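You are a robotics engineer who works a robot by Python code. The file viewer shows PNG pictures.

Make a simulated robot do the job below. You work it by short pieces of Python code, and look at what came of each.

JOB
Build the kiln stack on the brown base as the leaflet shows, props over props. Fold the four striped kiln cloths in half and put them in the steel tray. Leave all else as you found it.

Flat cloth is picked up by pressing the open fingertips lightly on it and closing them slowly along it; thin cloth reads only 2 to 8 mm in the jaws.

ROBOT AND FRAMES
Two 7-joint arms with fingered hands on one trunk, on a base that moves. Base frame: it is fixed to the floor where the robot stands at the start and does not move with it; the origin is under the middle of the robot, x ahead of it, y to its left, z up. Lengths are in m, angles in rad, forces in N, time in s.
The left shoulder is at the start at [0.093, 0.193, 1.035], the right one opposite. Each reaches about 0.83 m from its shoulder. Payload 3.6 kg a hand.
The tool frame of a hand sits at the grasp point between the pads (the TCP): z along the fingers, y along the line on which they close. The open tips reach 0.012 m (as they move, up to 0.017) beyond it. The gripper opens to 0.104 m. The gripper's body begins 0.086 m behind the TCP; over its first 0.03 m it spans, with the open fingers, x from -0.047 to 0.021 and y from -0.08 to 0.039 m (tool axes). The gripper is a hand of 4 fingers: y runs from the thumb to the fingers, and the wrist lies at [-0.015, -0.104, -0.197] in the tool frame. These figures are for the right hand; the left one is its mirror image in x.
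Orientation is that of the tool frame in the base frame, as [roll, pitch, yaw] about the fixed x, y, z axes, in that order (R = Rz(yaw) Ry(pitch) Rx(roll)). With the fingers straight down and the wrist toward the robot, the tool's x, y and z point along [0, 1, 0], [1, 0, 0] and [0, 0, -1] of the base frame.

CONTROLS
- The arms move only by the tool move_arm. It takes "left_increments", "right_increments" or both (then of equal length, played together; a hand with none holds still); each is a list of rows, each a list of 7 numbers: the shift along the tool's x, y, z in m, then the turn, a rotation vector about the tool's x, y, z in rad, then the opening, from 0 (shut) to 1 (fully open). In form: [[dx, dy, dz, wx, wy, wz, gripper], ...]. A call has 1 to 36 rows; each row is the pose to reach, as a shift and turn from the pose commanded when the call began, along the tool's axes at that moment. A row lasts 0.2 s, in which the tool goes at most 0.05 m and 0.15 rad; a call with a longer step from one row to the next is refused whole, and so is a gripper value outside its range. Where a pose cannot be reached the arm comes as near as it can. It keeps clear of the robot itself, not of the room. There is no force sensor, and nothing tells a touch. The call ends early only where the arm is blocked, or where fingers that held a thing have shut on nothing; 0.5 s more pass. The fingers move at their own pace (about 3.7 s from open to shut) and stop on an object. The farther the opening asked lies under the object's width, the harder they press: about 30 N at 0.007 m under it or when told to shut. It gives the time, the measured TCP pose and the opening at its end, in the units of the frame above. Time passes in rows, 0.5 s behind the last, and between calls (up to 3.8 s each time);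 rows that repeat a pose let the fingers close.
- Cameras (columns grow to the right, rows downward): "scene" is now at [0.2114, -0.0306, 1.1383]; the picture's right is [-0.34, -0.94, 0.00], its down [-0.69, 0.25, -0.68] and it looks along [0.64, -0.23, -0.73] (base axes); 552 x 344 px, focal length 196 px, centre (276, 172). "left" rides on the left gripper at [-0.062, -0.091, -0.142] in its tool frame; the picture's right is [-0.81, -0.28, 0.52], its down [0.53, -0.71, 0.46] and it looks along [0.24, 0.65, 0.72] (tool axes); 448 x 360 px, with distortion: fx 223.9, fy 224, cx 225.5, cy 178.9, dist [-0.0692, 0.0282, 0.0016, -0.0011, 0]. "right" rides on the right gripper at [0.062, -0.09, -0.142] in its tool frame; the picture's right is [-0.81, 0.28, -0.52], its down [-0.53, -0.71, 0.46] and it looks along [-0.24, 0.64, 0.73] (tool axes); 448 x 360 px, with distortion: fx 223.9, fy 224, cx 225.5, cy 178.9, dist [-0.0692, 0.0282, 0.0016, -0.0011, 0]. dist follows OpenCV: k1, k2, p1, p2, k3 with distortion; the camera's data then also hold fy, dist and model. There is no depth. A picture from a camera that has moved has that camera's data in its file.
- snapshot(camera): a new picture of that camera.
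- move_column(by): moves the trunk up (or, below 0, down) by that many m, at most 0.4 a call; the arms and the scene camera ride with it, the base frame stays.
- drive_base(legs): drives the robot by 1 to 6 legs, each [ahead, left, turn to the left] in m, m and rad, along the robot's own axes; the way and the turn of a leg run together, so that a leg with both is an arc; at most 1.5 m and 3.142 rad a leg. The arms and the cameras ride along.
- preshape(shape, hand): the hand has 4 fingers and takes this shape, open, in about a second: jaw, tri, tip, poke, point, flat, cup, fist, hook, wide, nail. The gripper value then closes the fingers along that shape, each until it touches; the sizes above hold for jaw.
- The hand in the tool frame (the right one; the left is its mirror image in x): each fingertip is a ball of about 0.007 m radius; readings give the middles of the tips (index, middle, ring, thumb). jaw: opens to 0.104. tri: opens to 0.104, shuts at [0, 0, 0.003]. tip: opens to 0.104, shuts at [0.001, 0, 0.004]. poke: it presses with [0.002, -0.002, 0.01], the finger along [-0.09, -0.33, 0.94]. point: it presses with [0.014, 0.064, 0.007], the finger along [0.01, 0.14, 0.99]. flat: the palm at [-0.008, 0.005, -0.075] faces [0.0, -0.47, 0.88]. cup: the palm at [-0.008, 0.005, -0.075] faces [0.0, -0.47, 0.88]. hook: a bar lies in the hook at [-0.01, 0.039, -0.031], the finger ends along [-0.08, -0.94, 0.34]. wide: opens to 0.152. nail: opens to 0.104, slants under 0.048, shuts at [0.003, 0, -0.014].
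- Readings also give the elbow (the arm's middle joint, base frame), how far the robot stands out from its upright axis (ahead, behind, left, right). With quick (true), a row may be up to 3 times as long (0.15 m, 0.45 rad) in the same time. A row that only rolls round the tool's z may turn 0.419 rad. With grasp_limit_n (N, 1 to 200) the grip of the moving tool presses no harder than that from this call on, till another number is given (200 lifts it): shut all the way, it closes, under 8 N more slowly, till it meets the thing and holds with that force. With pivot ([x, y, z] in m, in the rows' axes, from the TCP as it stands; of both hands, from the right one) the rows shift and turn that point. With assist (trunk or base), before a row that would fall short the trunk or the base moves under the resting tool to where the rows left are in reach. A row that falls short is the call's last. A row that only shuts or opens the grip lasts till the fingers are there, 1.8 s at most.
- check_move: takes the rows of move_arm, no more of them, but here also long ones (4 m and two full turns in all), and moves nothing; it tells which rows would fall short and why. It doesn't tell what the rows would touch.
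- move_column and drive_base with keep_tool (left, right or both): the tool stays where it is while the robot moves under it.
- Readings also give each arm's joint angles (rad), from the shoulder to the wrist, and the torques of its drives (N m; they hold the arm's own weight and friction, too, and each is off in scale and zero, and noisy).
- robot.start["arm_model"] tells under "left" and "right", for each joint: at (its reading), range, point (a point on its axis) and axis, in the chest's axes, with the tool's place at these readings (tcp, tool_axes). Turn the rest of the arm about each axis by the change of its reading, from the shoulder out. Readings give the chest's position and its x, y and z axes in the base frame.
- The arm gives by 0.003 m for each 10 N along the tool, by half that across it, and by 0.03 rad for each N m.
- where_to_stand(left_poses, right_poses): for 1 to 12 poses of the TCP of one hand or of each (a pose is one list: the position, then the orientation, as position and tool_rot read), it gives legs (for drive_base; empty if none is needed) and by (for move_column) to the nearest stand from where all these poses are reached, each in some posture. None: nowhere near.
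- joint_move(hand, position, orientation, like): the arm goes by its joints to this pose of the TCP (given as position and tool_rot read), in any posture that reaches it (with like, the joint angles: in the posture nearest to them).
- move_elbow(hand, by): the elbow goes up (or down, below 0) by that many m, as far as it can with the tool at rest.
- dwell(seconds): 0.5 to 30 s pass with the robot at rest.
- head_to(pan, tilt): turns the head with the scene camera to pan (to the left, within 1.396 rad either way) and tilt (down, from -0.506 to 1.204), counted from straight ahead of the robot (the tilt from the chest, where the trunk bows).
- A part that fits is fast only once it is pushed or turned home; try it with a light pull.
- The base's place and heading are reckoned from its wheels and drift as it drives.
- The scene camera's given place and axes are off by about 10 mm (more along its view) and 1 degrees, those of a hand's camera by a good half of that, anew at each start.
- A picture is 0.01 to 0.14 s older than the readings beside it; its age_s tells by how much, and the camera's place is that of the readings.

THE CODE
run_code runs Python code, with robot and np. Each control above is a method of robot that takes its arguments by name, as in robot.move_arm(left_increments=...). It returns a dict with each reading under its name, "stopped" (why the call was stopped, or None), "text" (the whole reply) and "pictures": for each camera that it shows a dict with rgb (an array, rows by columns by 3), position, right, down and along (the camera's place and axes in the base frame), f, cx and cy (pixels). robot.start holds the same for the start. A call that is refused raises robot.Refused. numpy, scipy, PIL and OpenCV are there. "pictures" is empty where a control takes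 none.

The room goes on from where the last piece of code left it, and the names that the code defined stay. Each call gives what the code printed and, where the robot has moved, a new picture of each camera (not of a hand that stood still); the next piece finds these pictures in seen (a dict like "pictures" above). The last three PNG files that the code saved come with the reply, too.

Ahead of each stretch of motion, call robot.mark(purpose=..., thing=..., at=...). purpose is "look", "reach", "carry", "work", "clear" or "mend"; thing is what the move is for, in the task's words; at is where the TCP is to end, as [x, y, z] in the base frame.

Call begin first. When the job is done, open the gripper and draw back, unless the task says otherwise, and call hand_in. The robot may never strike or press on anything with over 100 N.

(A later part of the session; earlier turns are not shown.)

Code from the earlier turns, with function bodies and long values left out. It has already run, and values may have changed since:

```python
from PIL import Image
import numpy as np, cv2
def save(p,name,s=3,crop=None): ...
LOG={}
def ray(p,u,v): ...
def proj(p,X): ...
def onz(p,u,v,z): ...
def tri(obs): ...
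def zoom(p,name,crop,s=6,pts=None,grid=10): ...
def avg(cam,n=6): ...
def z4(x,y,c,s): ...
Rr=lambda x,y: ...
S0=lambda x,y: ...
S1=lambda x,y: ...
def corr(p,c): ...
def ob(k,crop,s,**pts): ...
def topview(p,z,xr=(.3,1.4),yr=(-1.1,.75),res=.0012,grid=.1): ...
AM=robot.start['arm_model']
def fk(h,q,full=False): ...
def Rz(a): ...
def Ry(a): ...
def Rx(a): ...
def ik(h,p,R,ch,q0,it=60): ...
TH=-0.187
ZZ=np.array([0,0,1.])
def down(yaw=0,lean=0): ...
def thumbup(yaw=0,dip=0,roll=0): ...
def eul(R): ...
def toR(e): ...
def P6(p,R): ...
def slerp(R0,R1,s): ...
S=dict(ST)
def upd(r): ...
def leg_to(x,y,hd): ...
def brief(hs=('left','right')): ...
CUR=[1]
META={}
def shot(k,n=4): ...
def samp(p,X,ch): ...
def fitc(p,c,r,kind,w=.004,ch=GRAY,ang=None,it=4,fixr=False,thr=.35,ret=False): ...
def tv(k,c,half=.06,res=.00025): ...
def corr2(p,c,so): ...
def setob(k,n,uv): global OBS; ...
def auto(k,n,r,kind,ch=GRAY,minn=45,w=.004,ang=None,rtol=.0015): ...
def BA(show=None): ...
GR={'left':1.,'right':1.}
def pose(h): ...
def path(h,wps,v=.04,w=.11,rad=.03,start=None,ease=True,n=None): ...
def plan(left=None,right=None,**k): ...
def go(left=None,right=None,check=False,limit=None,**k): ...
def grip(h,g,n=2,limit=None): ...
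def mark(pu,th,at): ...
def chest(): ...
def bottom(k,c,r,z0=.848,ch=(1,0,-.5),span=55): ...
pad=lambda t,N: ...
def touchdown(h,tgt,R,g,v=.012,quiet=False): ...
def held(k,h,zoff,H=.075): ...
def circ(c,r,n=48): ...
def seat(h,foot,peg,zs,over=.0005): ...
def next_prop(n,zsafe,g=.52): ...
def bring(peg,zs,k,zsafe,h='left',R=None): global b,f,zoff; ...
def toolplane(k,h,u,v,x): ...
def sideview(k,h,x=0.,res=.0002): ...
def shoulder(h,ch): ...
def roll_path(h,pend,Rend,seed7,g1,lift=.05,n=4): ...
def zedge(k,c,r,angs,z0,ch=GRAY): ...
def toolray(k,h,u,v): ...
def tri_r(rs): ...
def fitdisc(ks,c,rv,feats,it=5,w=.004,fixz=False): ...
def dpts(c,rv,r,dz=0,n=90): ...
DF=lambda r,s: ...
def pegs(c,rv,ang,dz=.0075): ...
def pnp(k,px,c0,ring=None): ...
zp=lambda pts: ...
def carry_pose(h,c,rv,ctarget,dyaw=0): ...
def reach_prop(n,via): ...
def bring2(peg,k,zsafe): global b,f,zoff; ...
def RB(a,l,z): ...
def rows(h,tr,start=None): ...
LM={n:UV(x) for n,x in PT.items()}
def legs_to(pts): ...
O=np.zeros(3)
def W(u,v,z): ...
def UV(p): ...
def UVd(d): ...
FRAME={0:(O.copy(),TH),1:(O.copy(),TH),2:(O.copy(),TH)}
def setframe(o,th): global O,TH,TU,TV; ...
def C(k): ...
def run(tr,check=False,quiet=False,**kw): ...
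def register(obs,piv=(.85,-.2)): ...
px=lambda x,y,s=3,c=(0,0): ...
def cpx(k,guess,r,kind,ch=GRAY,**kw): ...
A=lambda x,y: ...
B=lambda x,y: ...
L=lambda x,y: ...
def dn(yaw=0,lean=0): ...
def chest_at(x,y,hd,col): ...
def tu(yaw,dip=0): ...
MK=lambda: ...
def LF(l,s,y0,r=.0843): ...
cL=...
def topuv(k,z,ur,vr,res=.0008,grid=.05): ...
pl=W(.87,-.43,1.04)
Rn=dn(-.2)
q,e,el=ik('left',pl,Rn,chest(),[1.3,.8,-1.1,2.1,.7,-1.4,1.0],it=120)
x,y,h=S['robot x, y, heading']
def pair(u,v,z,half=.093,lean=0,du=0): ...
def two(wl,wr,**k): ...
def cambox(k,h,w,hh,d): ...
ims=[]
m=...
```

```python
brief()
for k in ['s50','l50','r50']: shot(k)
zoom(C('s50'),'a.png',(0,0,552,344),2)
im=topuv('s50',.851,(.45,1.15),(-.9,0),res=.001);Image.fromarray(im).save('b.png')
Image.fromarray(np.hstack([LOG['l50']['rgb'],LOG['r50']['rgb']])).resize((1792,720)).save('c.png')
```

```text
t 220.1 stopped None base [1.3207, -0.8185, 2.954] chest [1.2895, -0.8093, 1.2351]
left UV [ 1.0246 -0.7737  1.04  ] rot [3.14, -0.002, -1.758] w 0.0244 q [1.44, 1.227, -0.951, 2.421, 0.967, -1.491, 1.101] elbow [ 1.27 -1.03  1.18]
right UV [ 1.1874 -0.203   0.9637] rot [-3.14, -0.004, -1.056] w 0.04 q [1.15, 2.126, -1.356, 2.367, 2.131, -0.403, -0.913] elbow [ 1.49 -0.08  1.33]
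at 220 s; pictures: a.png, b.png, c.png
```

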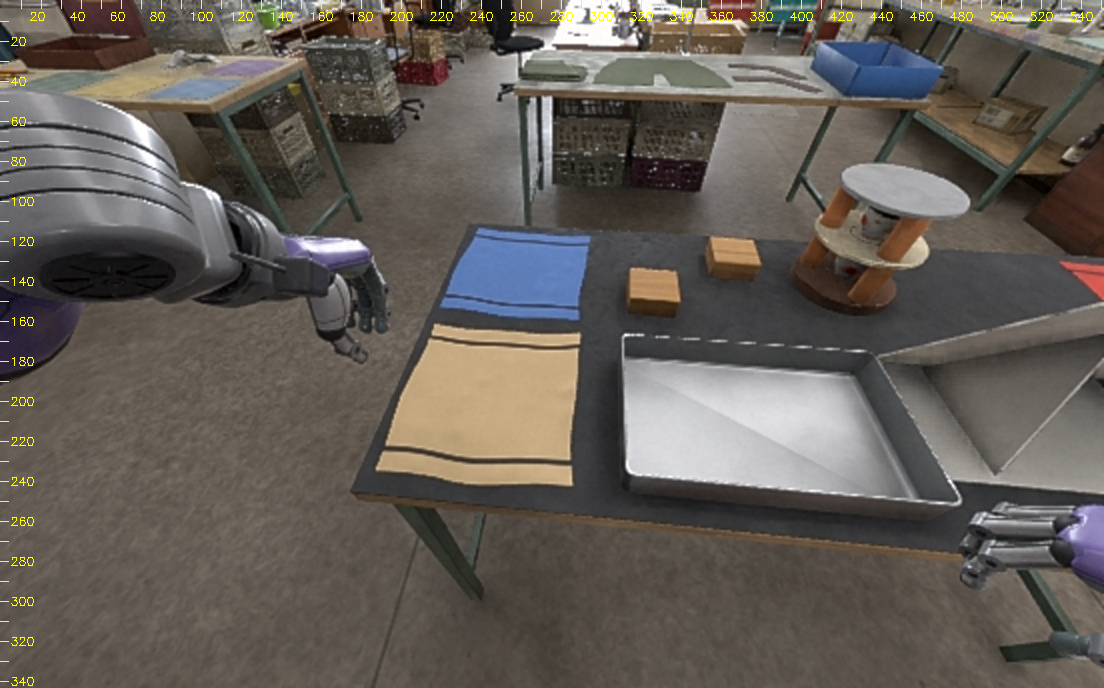

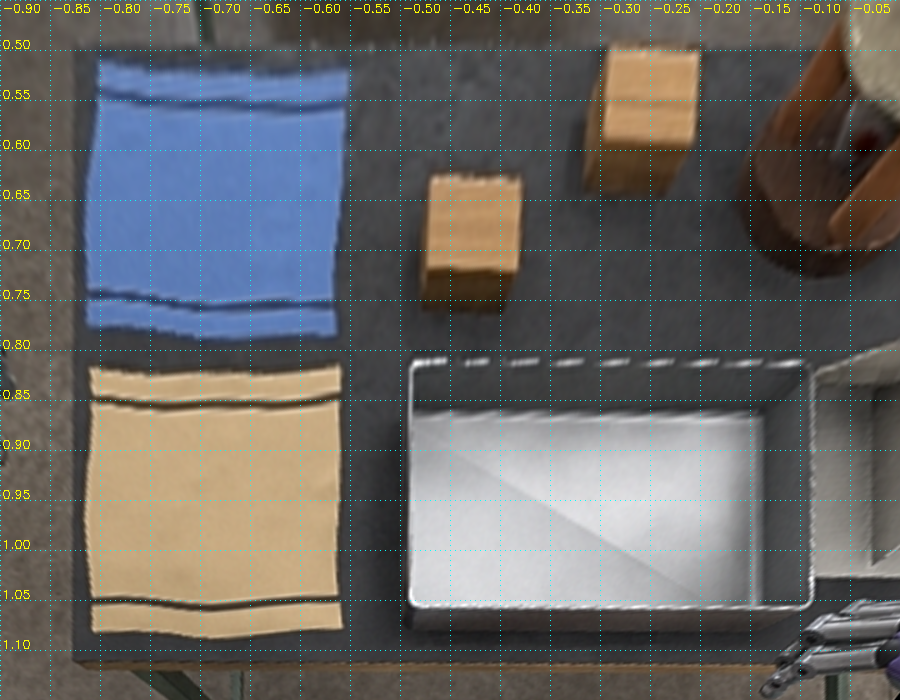

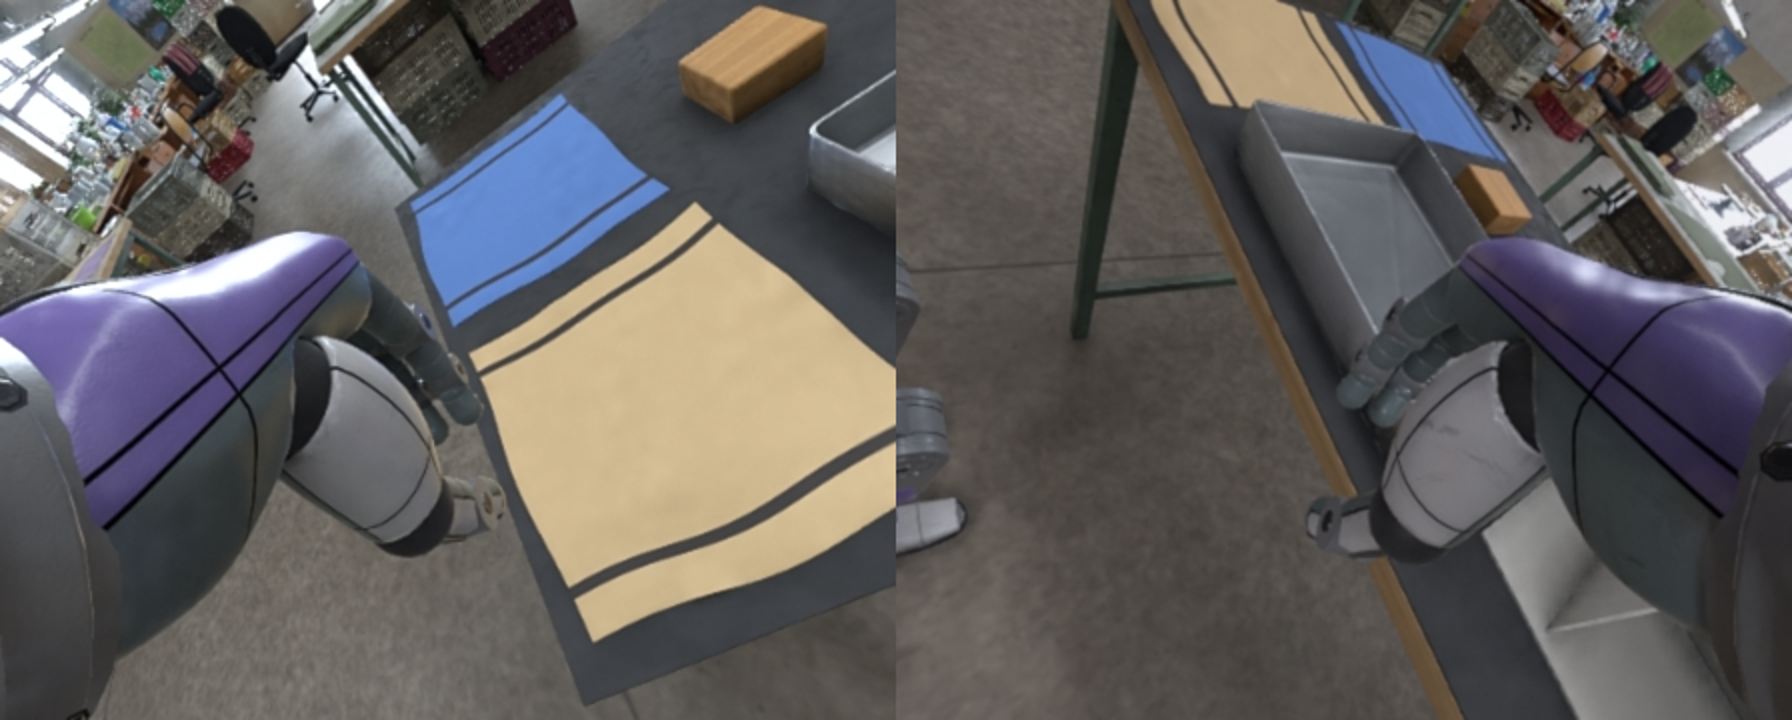

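```python
seenw={}
for k,m in META.items():
    for h in('left','right'):
        if m[h+'_shape']=='jaw' or 'jaw' in str(m[h+'_shape']):
            seenw[(round(m[h+'_width'],3),h)]=m[h+'_fingertips']
for k in sorted(seenw): print(k,seenw[k])
print(S['text'][:1500])
(pL,RL),(pR,RR)=pair(.951,-.687,.90)
wl=[(W(.975,-.78,.96),dn(0),.62),(pL,RL,.62)]
wr=[(W(1.04,-.26,.97),dn(.7),.5),(W(.965,-.47,.965),dn(.15),.62),(W(.951,-.585,.945),dn(0),.62),(pR,RR,.62)]
tr=two(wl,wr);print(len(tr['left']));run(tr,check=True)
```

```text
(0.001, 'right') [[0.0054, 0.0083, 0.0028], [-0.0099, 0.0074, 0.003], [-0.0277, 0.007, 0.0004], [0.0003, -0.01, 0.0029]]
(0.003, 'left') [[-0.0045, 0.0074, 0.0037], [0.011, 0.0073, 0.0035], [0.0271, 0.0063, -0.0002], [0.0, -0.0107, 0.0034]]
(0.009, 'right') [[0.0077, 0.01, 0.0033], [-0.0093, 0.0103, 0.0032], [-0.0271, 0.01, -0.0005], [0.0005, -0.0078, 0.0006]]
(0.017, 'right') [[0.0064, 0.0166, 0.0036], [-0.011, 0.016, 0.0042], [-0.0266, 0.0176, 0.0005], [0.0002, -0.0175, 0.0031]]
(0.018, 'left') [[-0.0053, 0.0164, 0.0036], [0.0111, 0.0155, 0.0047], [0.0274, 0.0174, -0.0004], [0.0003, -0.0165, 0.0031]]
(0.022, 'right') [[0.0059, 0.0184, 0.004], [-0.0111, 0.0179, 0.0029], [-0.0273, 0.0181, 0.0009], [0.0, -0.0197, 0.0033]]
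(0.024, 'left') [[-0.0057, 0.0186, 0.004], [0.0109, 0.0181, 0.0046], [0.0276, 0.0197, 0.0002], [0.0001, -0.0204, 0.0028]]
(0.025, 'right') [[0.0059, 0.0195, 0.0038], [-0.0118, 0.0193, 0.0039], [-0.0267, 0.019, 0.0001], [0.0001, -0.0194, 0.0032]]
(0.04, 'right') [[0.0062, 0.0268, 0.0039], [-0.0106, 0.0282, 0.0033], [-0.0276, 0.0277, 0.0003], [-0.0002, -0.0281, 0.0033]]
(0.097, 'left') [[-0.0063, 0.0569, 0.0035], [0.0107, 0.058, 0.0041], [0.0273, 0.0515, 0.002], [-0.0008, -0.0595, 0.0017]]
(0.097, 'right') [[0.006, 0.0578, 0.0028], [-0.0109, 0.0591, 0.0037], [-0.0276, 0.0539, 0.0026], [0.0001, -0.0587, 0.0015]]
(0.104, 'left') [[-0.0057, 0.0586, 0.0032], [0.0113, 0.0587, 0.0038], [0.0285, 0.0597, -0.0006], [0.0005, -0.0591, 0.0016]]
(0.104, 'right') [[0.0055, 0.0575, 0.0032], [-0.0112, 0.0586, 0.0039], [-0.0287, 0.0593, 0.0], [-0.0003, -0.0587, 0.0017]]
time_s: 220.1
left_position: [0.8677, -0.9525, 1.04]
left_tool_rot: [3.14, -0.002, -1.758]
left_width: 0.0244
left_shape: jaw
left_fingertips: [[-0.0057, 0.0186, 0.004], [0.0109, 0.0181, 0.0046], [0.0276, 0.0197, 0.0002], [0.0001, -0.0204, 0.0028]]
left_joint angles: [1.44, 1.227, -0.951, 2.421, 0.967, -1.491, 1.101]
left_joint torques: [7.52, 6.33, 4.33, 0.04, -0.43, 0.16, 0.05]
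left_elbow: [1.064, -1.253, 1.178]
right_position: [1.1355, -0.4229, 0.9637]
right_tool_rot: [-3.14, -0.004, -1.056]
right_width: 0.04
right_shape: jaw
right_fingertips: [[0.0062, 0.0268, 0.0039], [-0.0106, 0.0282, 0.0033], [-0.0276, 0.0277, 0.0003], [-0.0002, -0.0281, 0.0033]]
right_joint angles: [1.15, 2.126, -1.356, 2.367, 2.131, -0.403, -0.913]
right_joint torques: [1.09, 8.18, 3.74, 0.09, 0.38, 0.35, -0.04]
right_elbow: [1.451, -0.359, 1.333]
trunk travel left (down, up): [-0.456, 0.08]
robot x, y, heading: [1.3207, -0.8185, 2.954]
stands out: [0.48, 0.26, 0.55, 0.55]
chest position: [1.2895, -0.8093, 1.2351]
chest axes: [[-0.9075, 0.1747, -0.382], [-0.1892, -0.9819, 0.0002], [-0.375, 0.0725, 0.9242]]
head pan, tilt: [0.098, 0.85]
16
every row is in reach
at 220 s; pictures: scene
```

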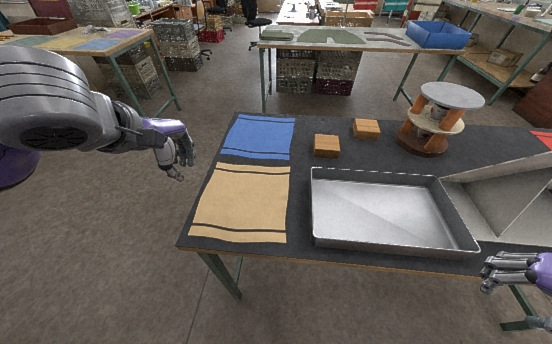

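```python
(pL,RL),(pR,RR)=pair(.951,-.687,.8585)
wl=[(W(.975,-.78,.96),dn(0),.6),(pL+ZZ*.025,RL,.6),(pL,RL,.6,.01)]
wr=[(W(1.04,-.26,.97),dn(.7),.5),(W(.965,-.47,.965),dn(.15),.6),(W(.951,-.585,.945),dn(0),.6),(pR+ZZ*.025,RR,.6),(pR,RR,.6,.01)]
tr=two(wl,wr)
if run(tr,check=True):
    mark('reach','tan kiln cloth',pR)
    run(tr)
    print(S['left_fingertips'],S['right_fingertips'],S['left_joint torques'],S['right_joint torques'])
```

```text
every row is in reach
t 224.4 stopped None base [1.3208, -0.8188, 2.954] chest [1.291, -0.8099, 1.2352]
left UV [ 0.9512 -0.7801  0.8616] rot [3.135, -0.004, -1.757] w 0.0611 q [1.157, 1.021, -1.147, 1.969, 0.534, -1.089, 1.058] elbow [ 1.26 -1.    1.1 ]
right UV [ 0.9508 -0.5947  0.8621] rot [3.135, 0.002, -1.758] w 0.0611 q [1.14, 0.216, -1.141, 1.717, 0.178, -1.559, 1.138] elbow [ 1.17 -0.32  1.01]
  err mm [ 0.2 -0.1  3.1] rot [-0.003  0.007  0.004]
  err mm [-0.2 -0.7  3.6] rot [0.003 0.006 0.003]
[[-0.0065, 0.0387, 0.0042], [0.0108, 0.0382, 0.0042], [0.0269, 0.0388, 0.0004], [0.0003, -0.039, 0.0038]] [[0.0061, 0.0379, 0.0042], [-0.0114, 0.0379, 0.0037], [-0.0288, 0.0379, 0.0001], [0.0005, -0.0387, 0.0026]] [7.33, 7.16, 3.8, 2.69, 0.3, -0.02, 0.04] [9.37, -1.64, 2.29, 2.27, 0.32, 0.22, 0.0]
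at 224 s; pictures: scene, right, left
```

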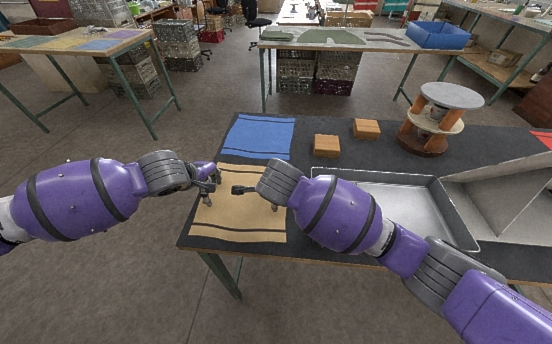

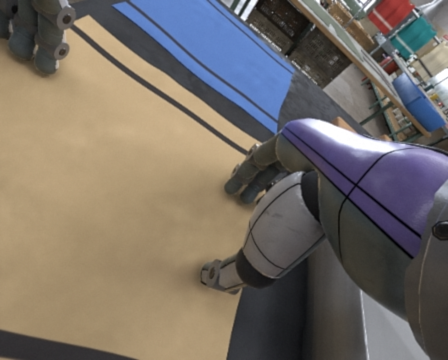

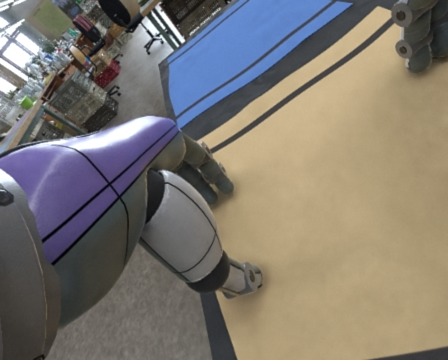

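```python
def pinch(hs=('left','right'),step=.04,limit=None):
    g0=GR[hs[0]];gs=list(np.arange(g0-step,.11,-step))+[0,0]
    kw={'grasp_limit_n':limit} if limit else {}
    r=upd(robot.move_arm(**{h+'_increments':[[0,0,0,0,0,0,float(g)] for g in gs] for h in hs},**kw))
    for h in hs: GR[h]=0;print(h,UV(pose(h)[0]).round(4),'w',S[h+'_width'],S[h+'_fingertips'])
    print(S['time_s'],r['stopped'])
mark('work','tan kiln cloth',pR)
pinch()
for k in ['s51','l51','r51']: shot(k)
Image.fromarray(np.hstack([LOG['l51']['rgb'],LOG['r51']['rgb']])).resize((1792,720),Image.BICUBIC).save('c.png')
```

```text
left [ 0.9493 -0.7801  0.8624] w 0.0392 [[-0.0067, 0.0274, 0.0042], [0.0113, 0.026, 0.004], [0.0271, 0.0253, 0.0], [0.0005, -0.0291, 0.003]]
right [ 0.9499 -0.5953  0.8628] w 0.0437 [[0.0068, 0.0289, 0.0041], [-0.0114, 0.0282, 0.0036], [-0.0283, 0.0274, 0.0001], [-0.0002, -0.0332, 0.0032]]
229.1 stopped in row 6 (left hand): the held thing left the tool; the commanded pose is now the measured one
at 229 s; pictures: scene, right, left, c.png
```

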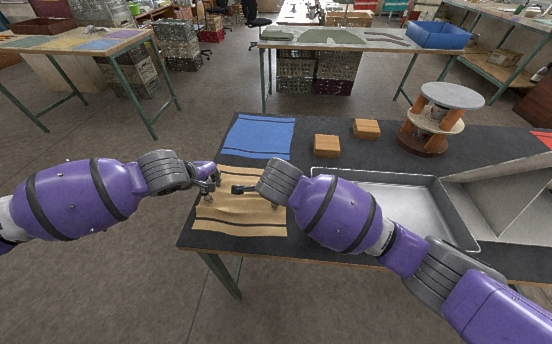

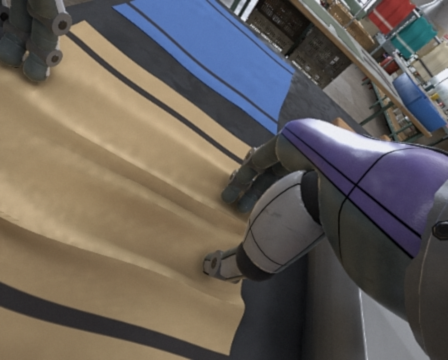

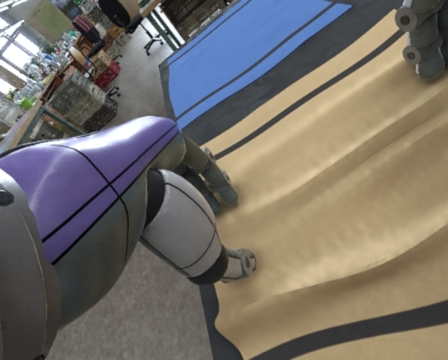

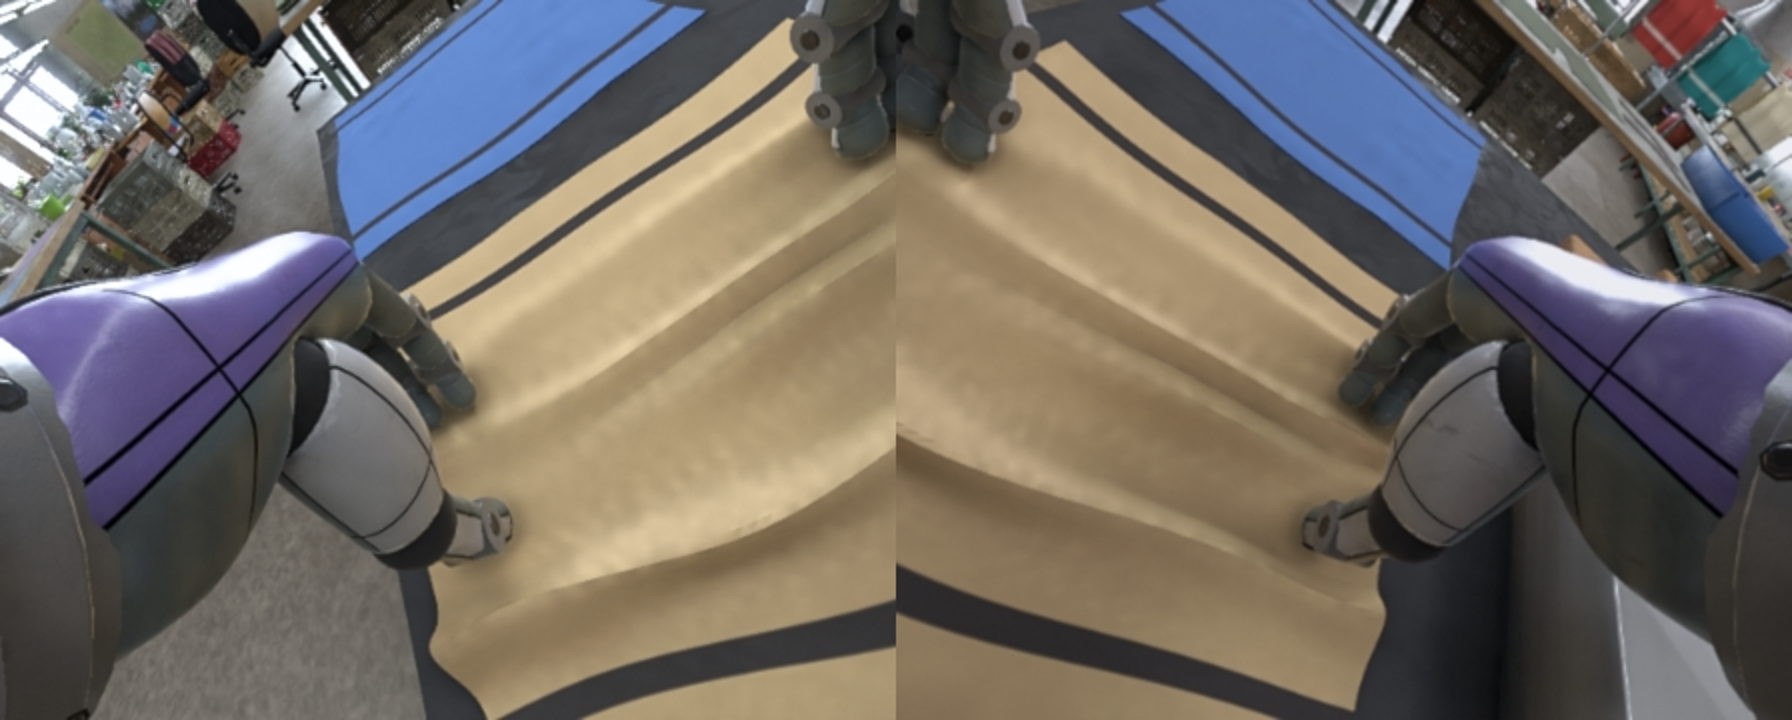

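```python
print(S['text'])
ims=[topuv(k,.851,(.78,1.12),(-.85,-.52),res=.0007) for k in('s51','l51','r51')]
Image.fromarray(np.hstack(ims)).save('b.png')
zoom(C('s51'),'a.png',(160,130,340,260),6)
```

```text
time_s: 229.1
left_position: [0.7926, -0.9445, 0.8624]
left_tool_rot: [3.133, 0.0, -1.761]
left_width: 0.0392
left_shape: jaw
left_fingertips: [[-0.0067, 0.0274, 0.0042], [0.0113, 0.026, 0.004], [0.0271, 0.0253, 0.0], [0.0005, -0.0291, 0.003]]
left_joint angles: [1.157, 1.023, -1.143, 1.97, 0.536, -1.086, 1.054]
left_joint torques: [8.79, 8.7, 3.91, 2.65, -0.2, 0.02, -0.02]
left_elbow: [1.053, -1.218, 1.102]
right_position: [0.8281, -0.7632, 0.8628]
right_tool_rot: [3.136, 0.0, -1.758]
right_width: 0.0437
right_shape: jaw
right_fingertips: [[0.0068, 0.0289, 0.0041], [-0.0114, 0.0282, 0.0036], [-0.0283, 0.0274, 0.0001], [-0.0002, -0.0332, 0.0032]]
right_joint angles: [1.141, 0.215, -1.138, 1.719, 0.18, -1.562, 1.136]
right_joint torques: [10.83, -0.96, 3.03, 3.95, -0.22, 0.23, 0.05]
right_elbow: [1.099, -0.536, 1.0081]
left joints allow a turn about the tool's z of: [3.491, -2.269]
right joints allow a turn about the tool's z of: [0.873, -2.618]
trunk travel left (down, up): [-0.456, 0.08]
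robot x, y, heading: [1.3208, -0.8188, 2.954]
stands out: [0.56, 0.26, 0.52, 0.3]
chest position: [1.2897, -0.81, 1.2348]
chest axes: [[-0.9074, 0.1748, -0.3822], [-0.1891, -0.982, 0.0], [-0.3753, 0.0723, 0.9241]]
head pan, tilt: [0.098, 0.85]
stopped in row 6 (left hand): the held thing left the tool; the commanded pose is now the measured one
at 229 s; pictures: b.png, a.png
```

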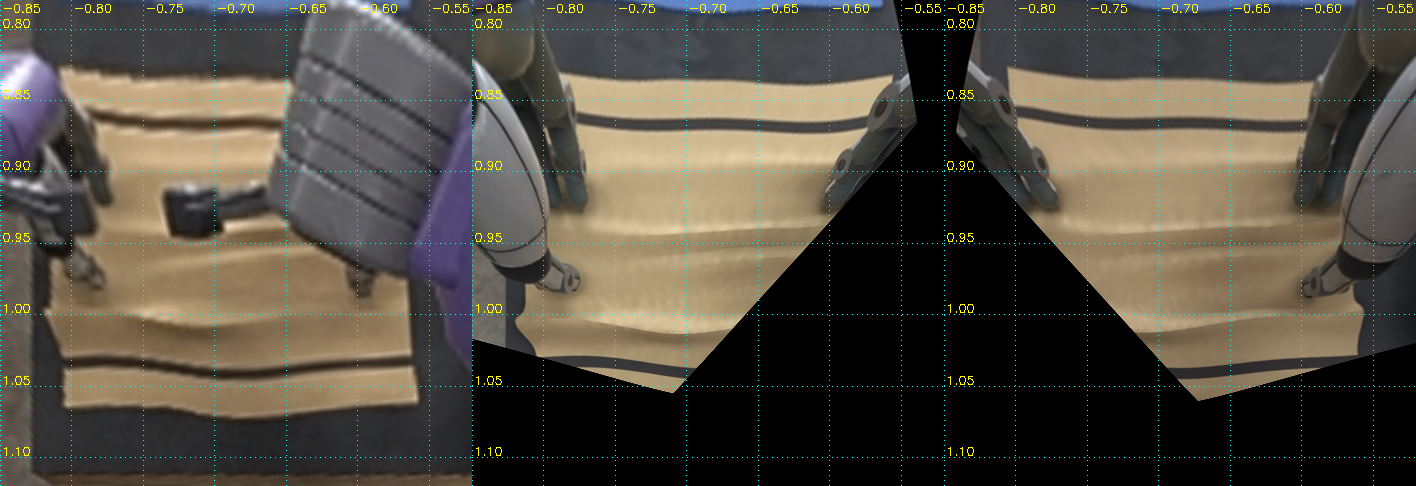

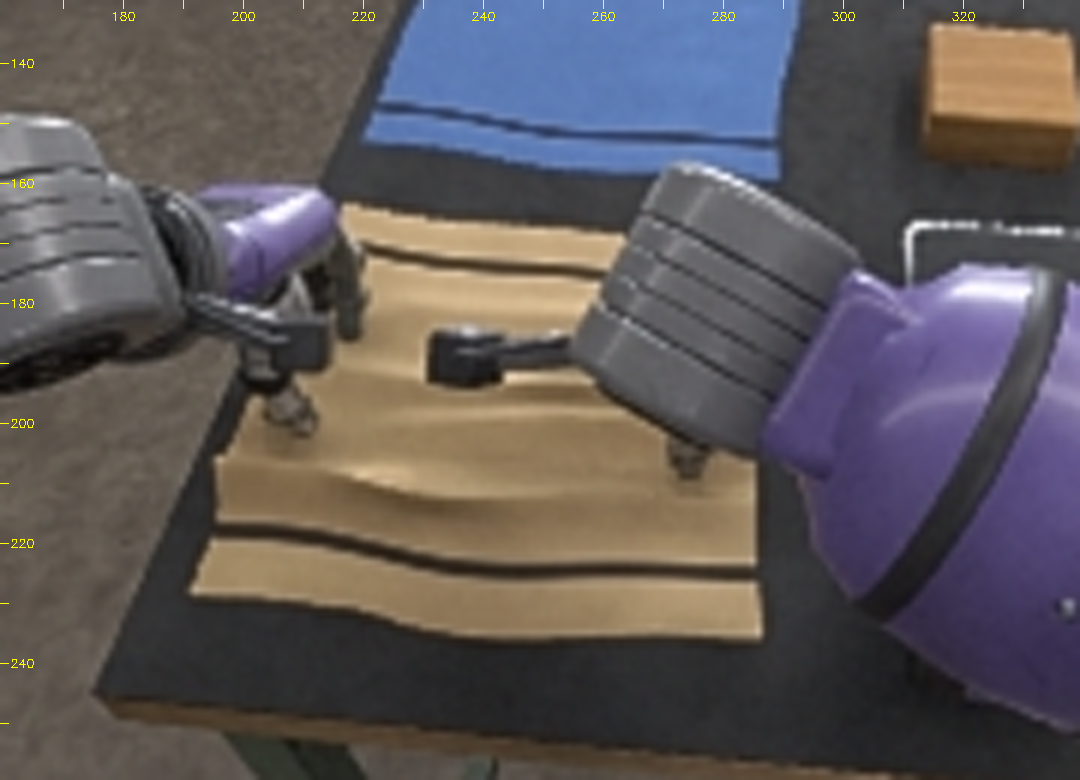

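```python
rw=[[0,0,.002,0,0,0,.33],[0,0,.002,0,0,0,0],[0,0,.002,0,0,0,0],[0,0,.002,0,0,0,0]]
r=upd(robot.move_arm(left_increments=rw,right_increments=rw))
for h in('left','right'): GR[h]=0;print(h,UV(pose(h)[0]).round(4),'w',S[h+'_width'],S[h+'_fingertips'])
print(S['time_s'],r['stopped'])
for k in ['s52','l52','r52']: shot(k)
Image.fromarray(np.hstack([LOG['l52']['rgb'],LOG['r52']['rgb']])).resize((1792,720),Image.BICUBIC).save('c.png')
ims=[topuv(k,.851,(.78,1.12),(-.85,-.52),res=.0007) for k in('s52','l52','r52')]
Image.fromarray(np.hstack(ims)).save('b.png')
```

```text
left [ 0.9499 -0.7794  0.861 ] w 0.0107 [[-0.0083, 0.0121, 0.0025], [0.011, 0.0081, 0.001], [0.0272, 0.0096, 0.0], [-0.0023, 0.0019, -0.0032]]
right [ 0.9494 -0.5954  0.8627] w 0.0089 [[0.0034, 0.0104, 0.0033], [-0.0114, 0.0078, 0.0024], [-0.0286, 0.007, 0.0009], [0.0017, -0.0001, -0.0033]]
230.7 None
at 232 s; pictures: scene, right, left, c.png, b.png
```

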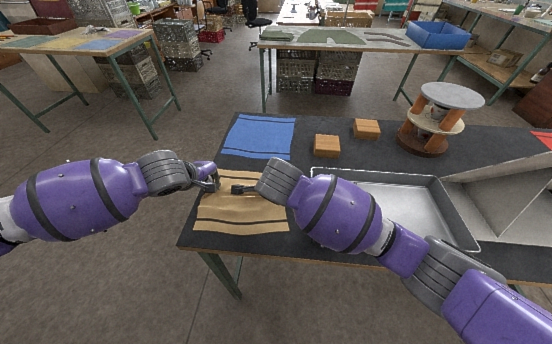

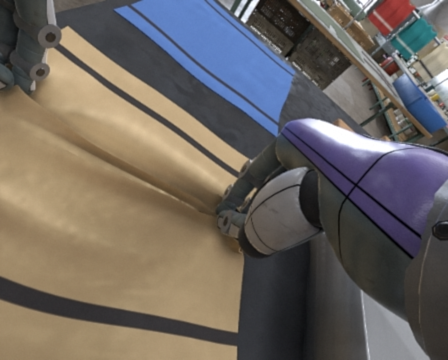

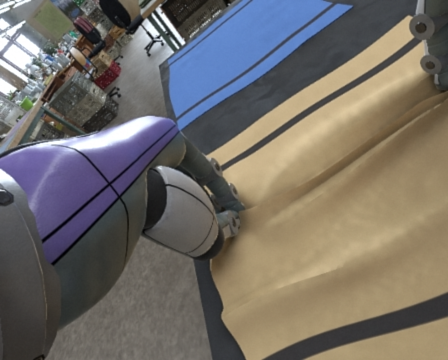

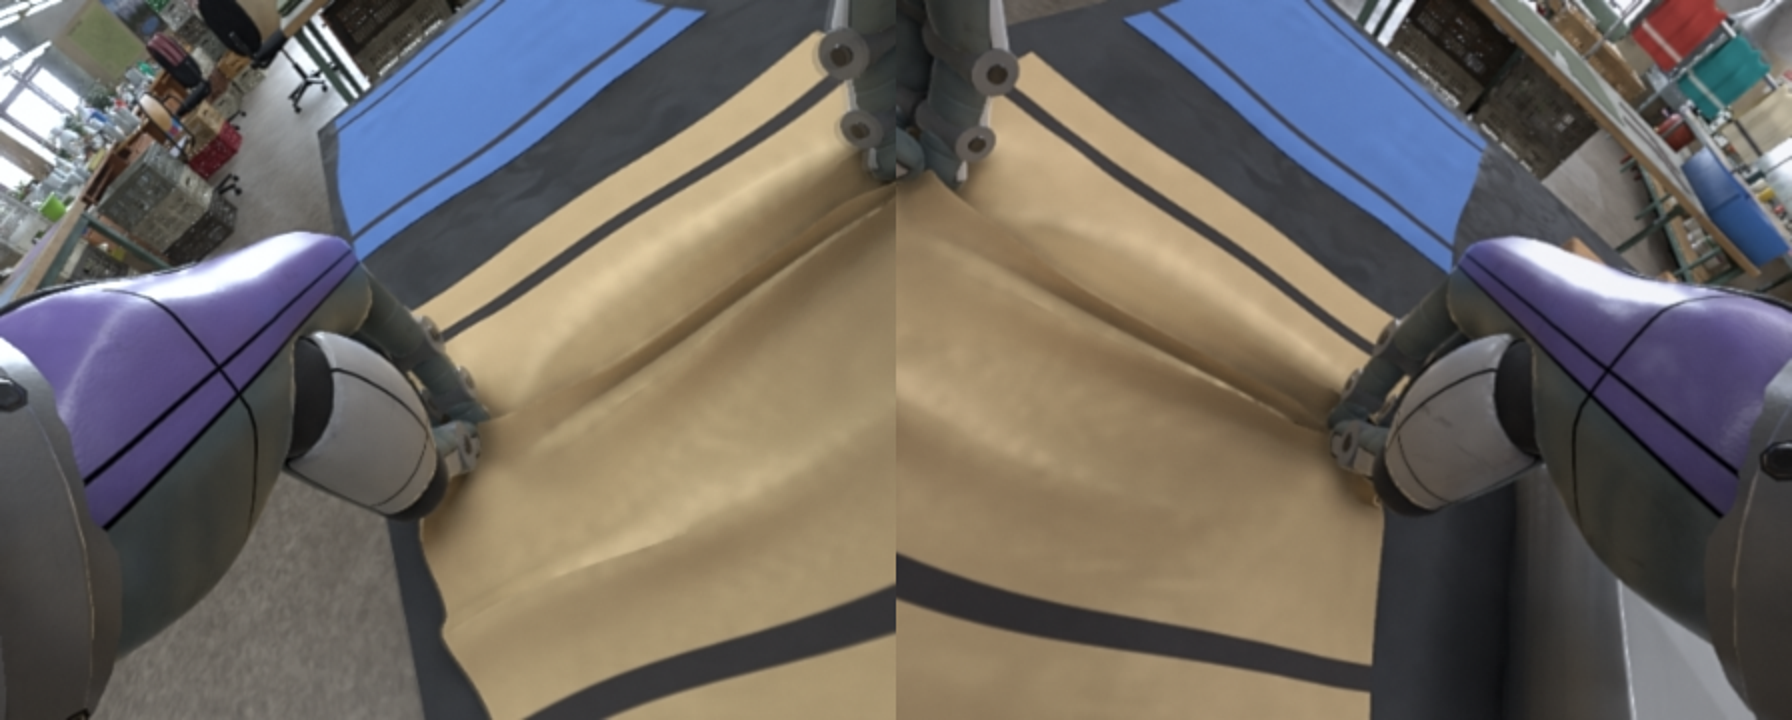

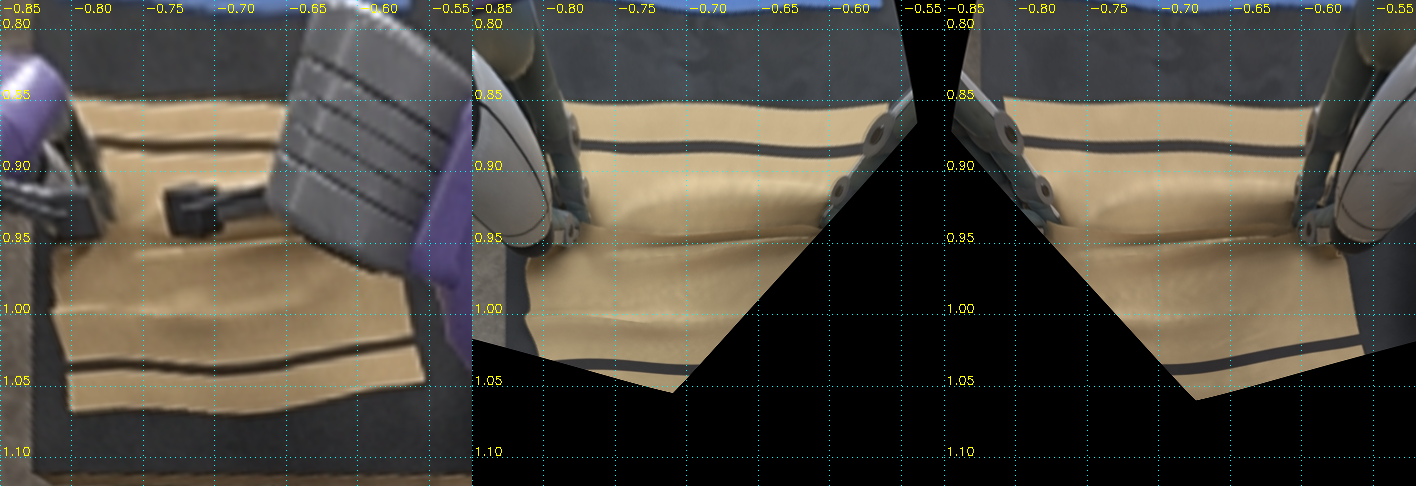

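```python
(pL,RL),(pR,RR)=pair(.951,-.687,.91)
mark('work','tan kiln cloth',pR)
run(two([(pL,RL,0,.012)],[(pR,RR,0,.012)]))
for h in('left','right'): print(h,'w',S[h+'_width'],S[h+'_fingertips'])
def look(n):
    for k in 'slr': shot(k+str(n))
    Image.fromarray(np.hstack([LOG['l%d'%n]['rgb'],LOG['r%d'%n]['rgb']])).resize((1792,720),Image.BICUBIC).save('c.png')
look(53)
zoom(C('s53'),'a.png',(160,130,340,260),6);
```

```text
t 233.2 stopped None base [1.3208, -0.8188, 2.954] chest [1.2898, -0.81, 1.235]
left UV [ 0.9507 -0.7804  0.9088] rot [-3.141, 0.002, -1.759] w 0.0044 q [1.225, 1.056, -1.091, 2.046, 0.649, -1.183, 1.016] elbow [ 1.25 -1.01  1.12]
right UV [ 0.9513 -0.5946  0.9079] rot [-3.138, 0.0, -1.763] w 0.0015 q [1.19, 0.201, -1.082, 1.791, 0.234, -1.686, 1.107] elbow [ 1.16 -0.32  1.02]
  err mm [-0.3 -0.4 -1.2] rot [ 0.002 -0.001  0.002]
  err mm [ 0.3 -0.6 -2.1] rot [-0.001 -0.004 -0.002]
left w 0.0044 [[-0.0085, 0.01, 0.0039], [0.0097, 0.007, 0.0035], [0.0273, 0.004, 0.0012], [-0.002, 0.0035, -0.0021]]
right w 0.0015 [[0.0054, 0.0099, 0.0045], [-0.0112, 0.0043, 0.0034], [-0.0285, 0.0012, 0.0007], [0.0033, 0.0011, -0.0003]]
at 233 s; pictures: scene, right, left, c.png, a.png
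```

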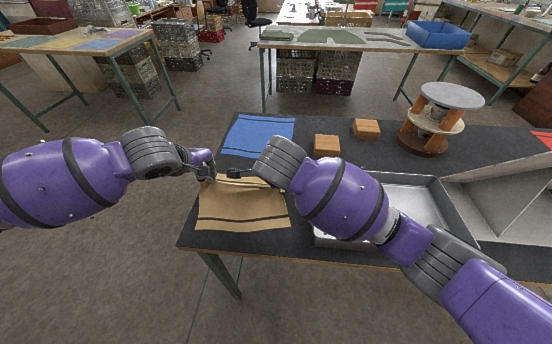

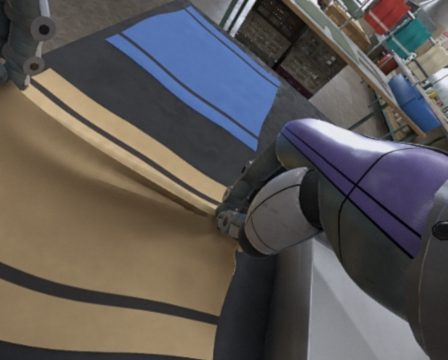

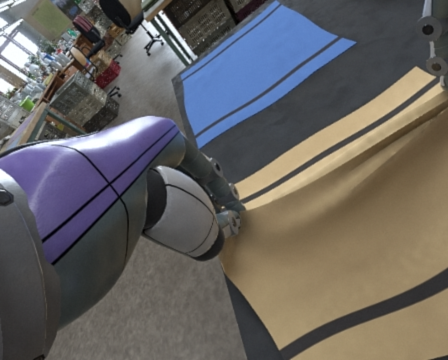

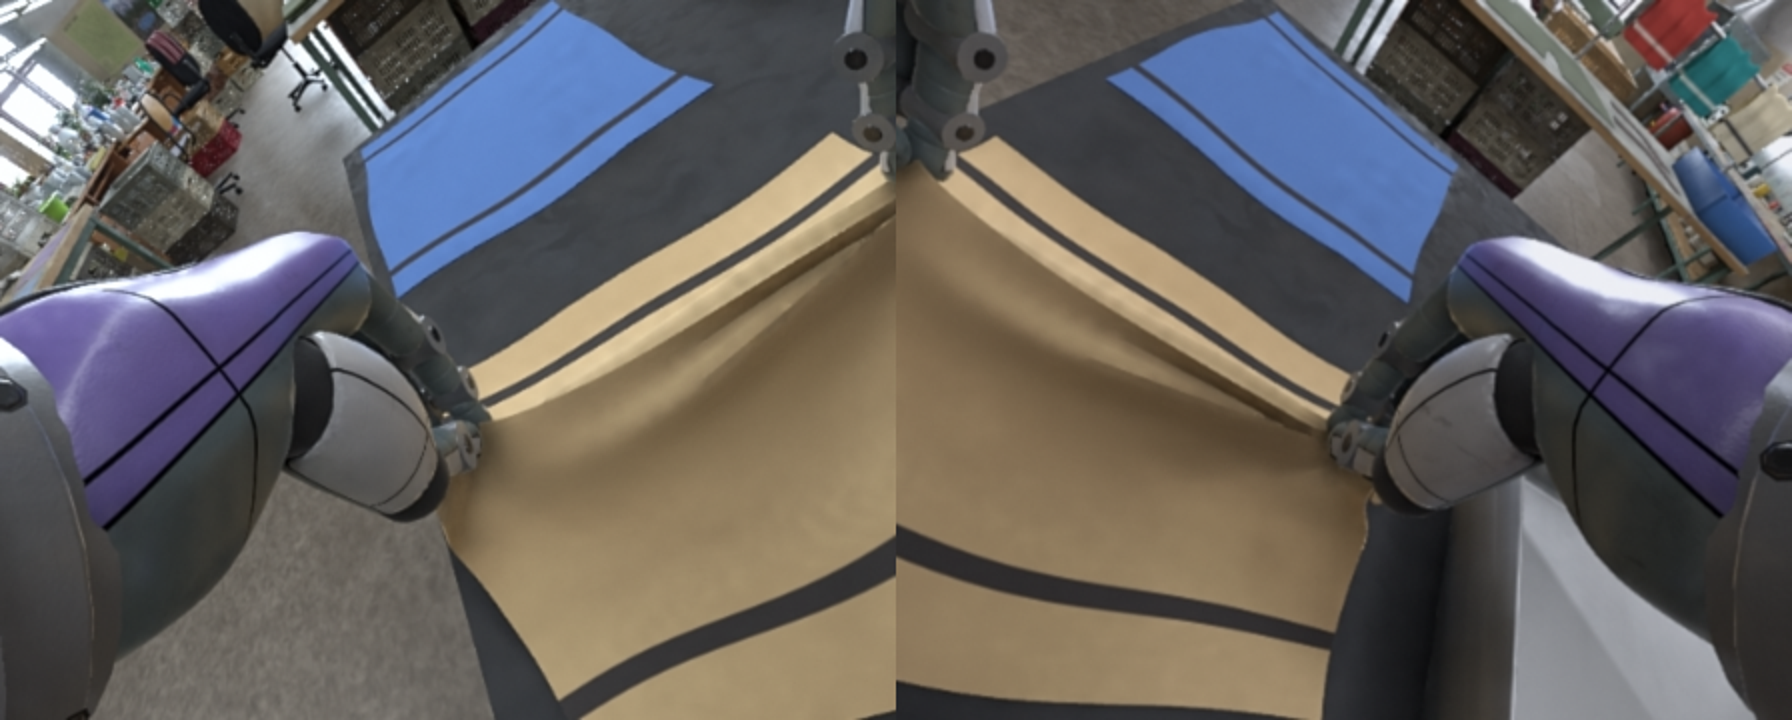

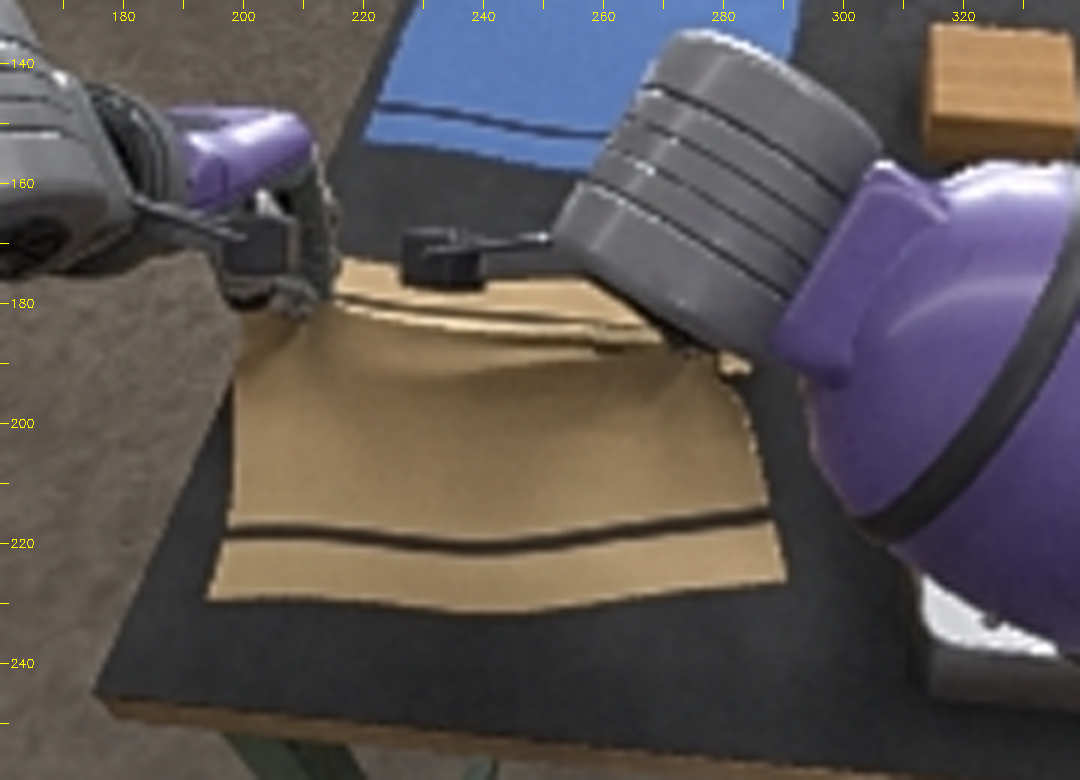

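```python
print(np.array(AM['right']['range']).round(2).tolist(),np.array(AM['left']['range']).round(2).tolist())
(pL,RL),(pR,RR)=pair(.945,-.687,1.05,lean=.25)
tr=two([(pL,RL,0,.022)],[(pR,RR,0,.022)])
if run(tr,check=True):
    mark('work','tan kiln cloth',pR)
    run(tr)
    for h in('left','right'): print(h,'w',S[h+'_width'],S[h+'_fingertips'])
    look(54)
    zoom(C('s54'),'a.png',(160,110,340,240),6);
```

```text
[[-1.15, 2.97], [-0.4, 2.57], [-2.57, 2.57], [0.03, 2.51], [-2.86, 2.86], [-2.01, 2.01], [-3.0, 3.0]] [[-1.15, 2.97], [-0.4, 2.57], [-2.57, 2.57], [0.03, 2.51], [-2.86, 2.86], [-2.01, 2.01], [-3.0, 3.0]]
every row is in reach
t 235.6 stopped None base [1.3208, -0.8188, 2.954] chest [1.2901, -0.81, 1.2355]
left UV [ 0.9451 -0.7798  1.049 ] rot [2.894, -0.005, -1.761] w 0.0041 q [1.386, 1.164, -0.963, 2.285, 0.677, -1.304, 1.068] elbow [ 1.26 -1.02  1.16]
right UV [ 0.9452 -0.5937  1.049 ] rot [2.897, 0.005, -1.762] w 0.0004 q [1.48, 0.227, -1.134, 2.012, 0.29, -1.881, 1.216] elbow [ 1.11 -0.32  1.1 ]
  err mm [ 0.1  0.2 -1. ] rot [-0.005 -0.001  0.   ]
  err mm [ 0.2  0.3 -1. ] rot [ 0.004 -0.006 -0.001]
left w 0.0041 [[-0.0085, 0.01, 0.0039], [0.0097, 0.007, 0.0035], [0.0273, 0.004, 0.0012], [-0.002, 0.0035, -0.0021]]
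right w 0.0004 [[0.0066, 0.0105, 0.0051], [-0.0107, 0.0065, 0.0029], [-0.0285, 0.0012, 0.0007], [0.0033, 0.0016, -0.0007]]
at 238 s; pictures: scene, right, left, c.png, a.png
```

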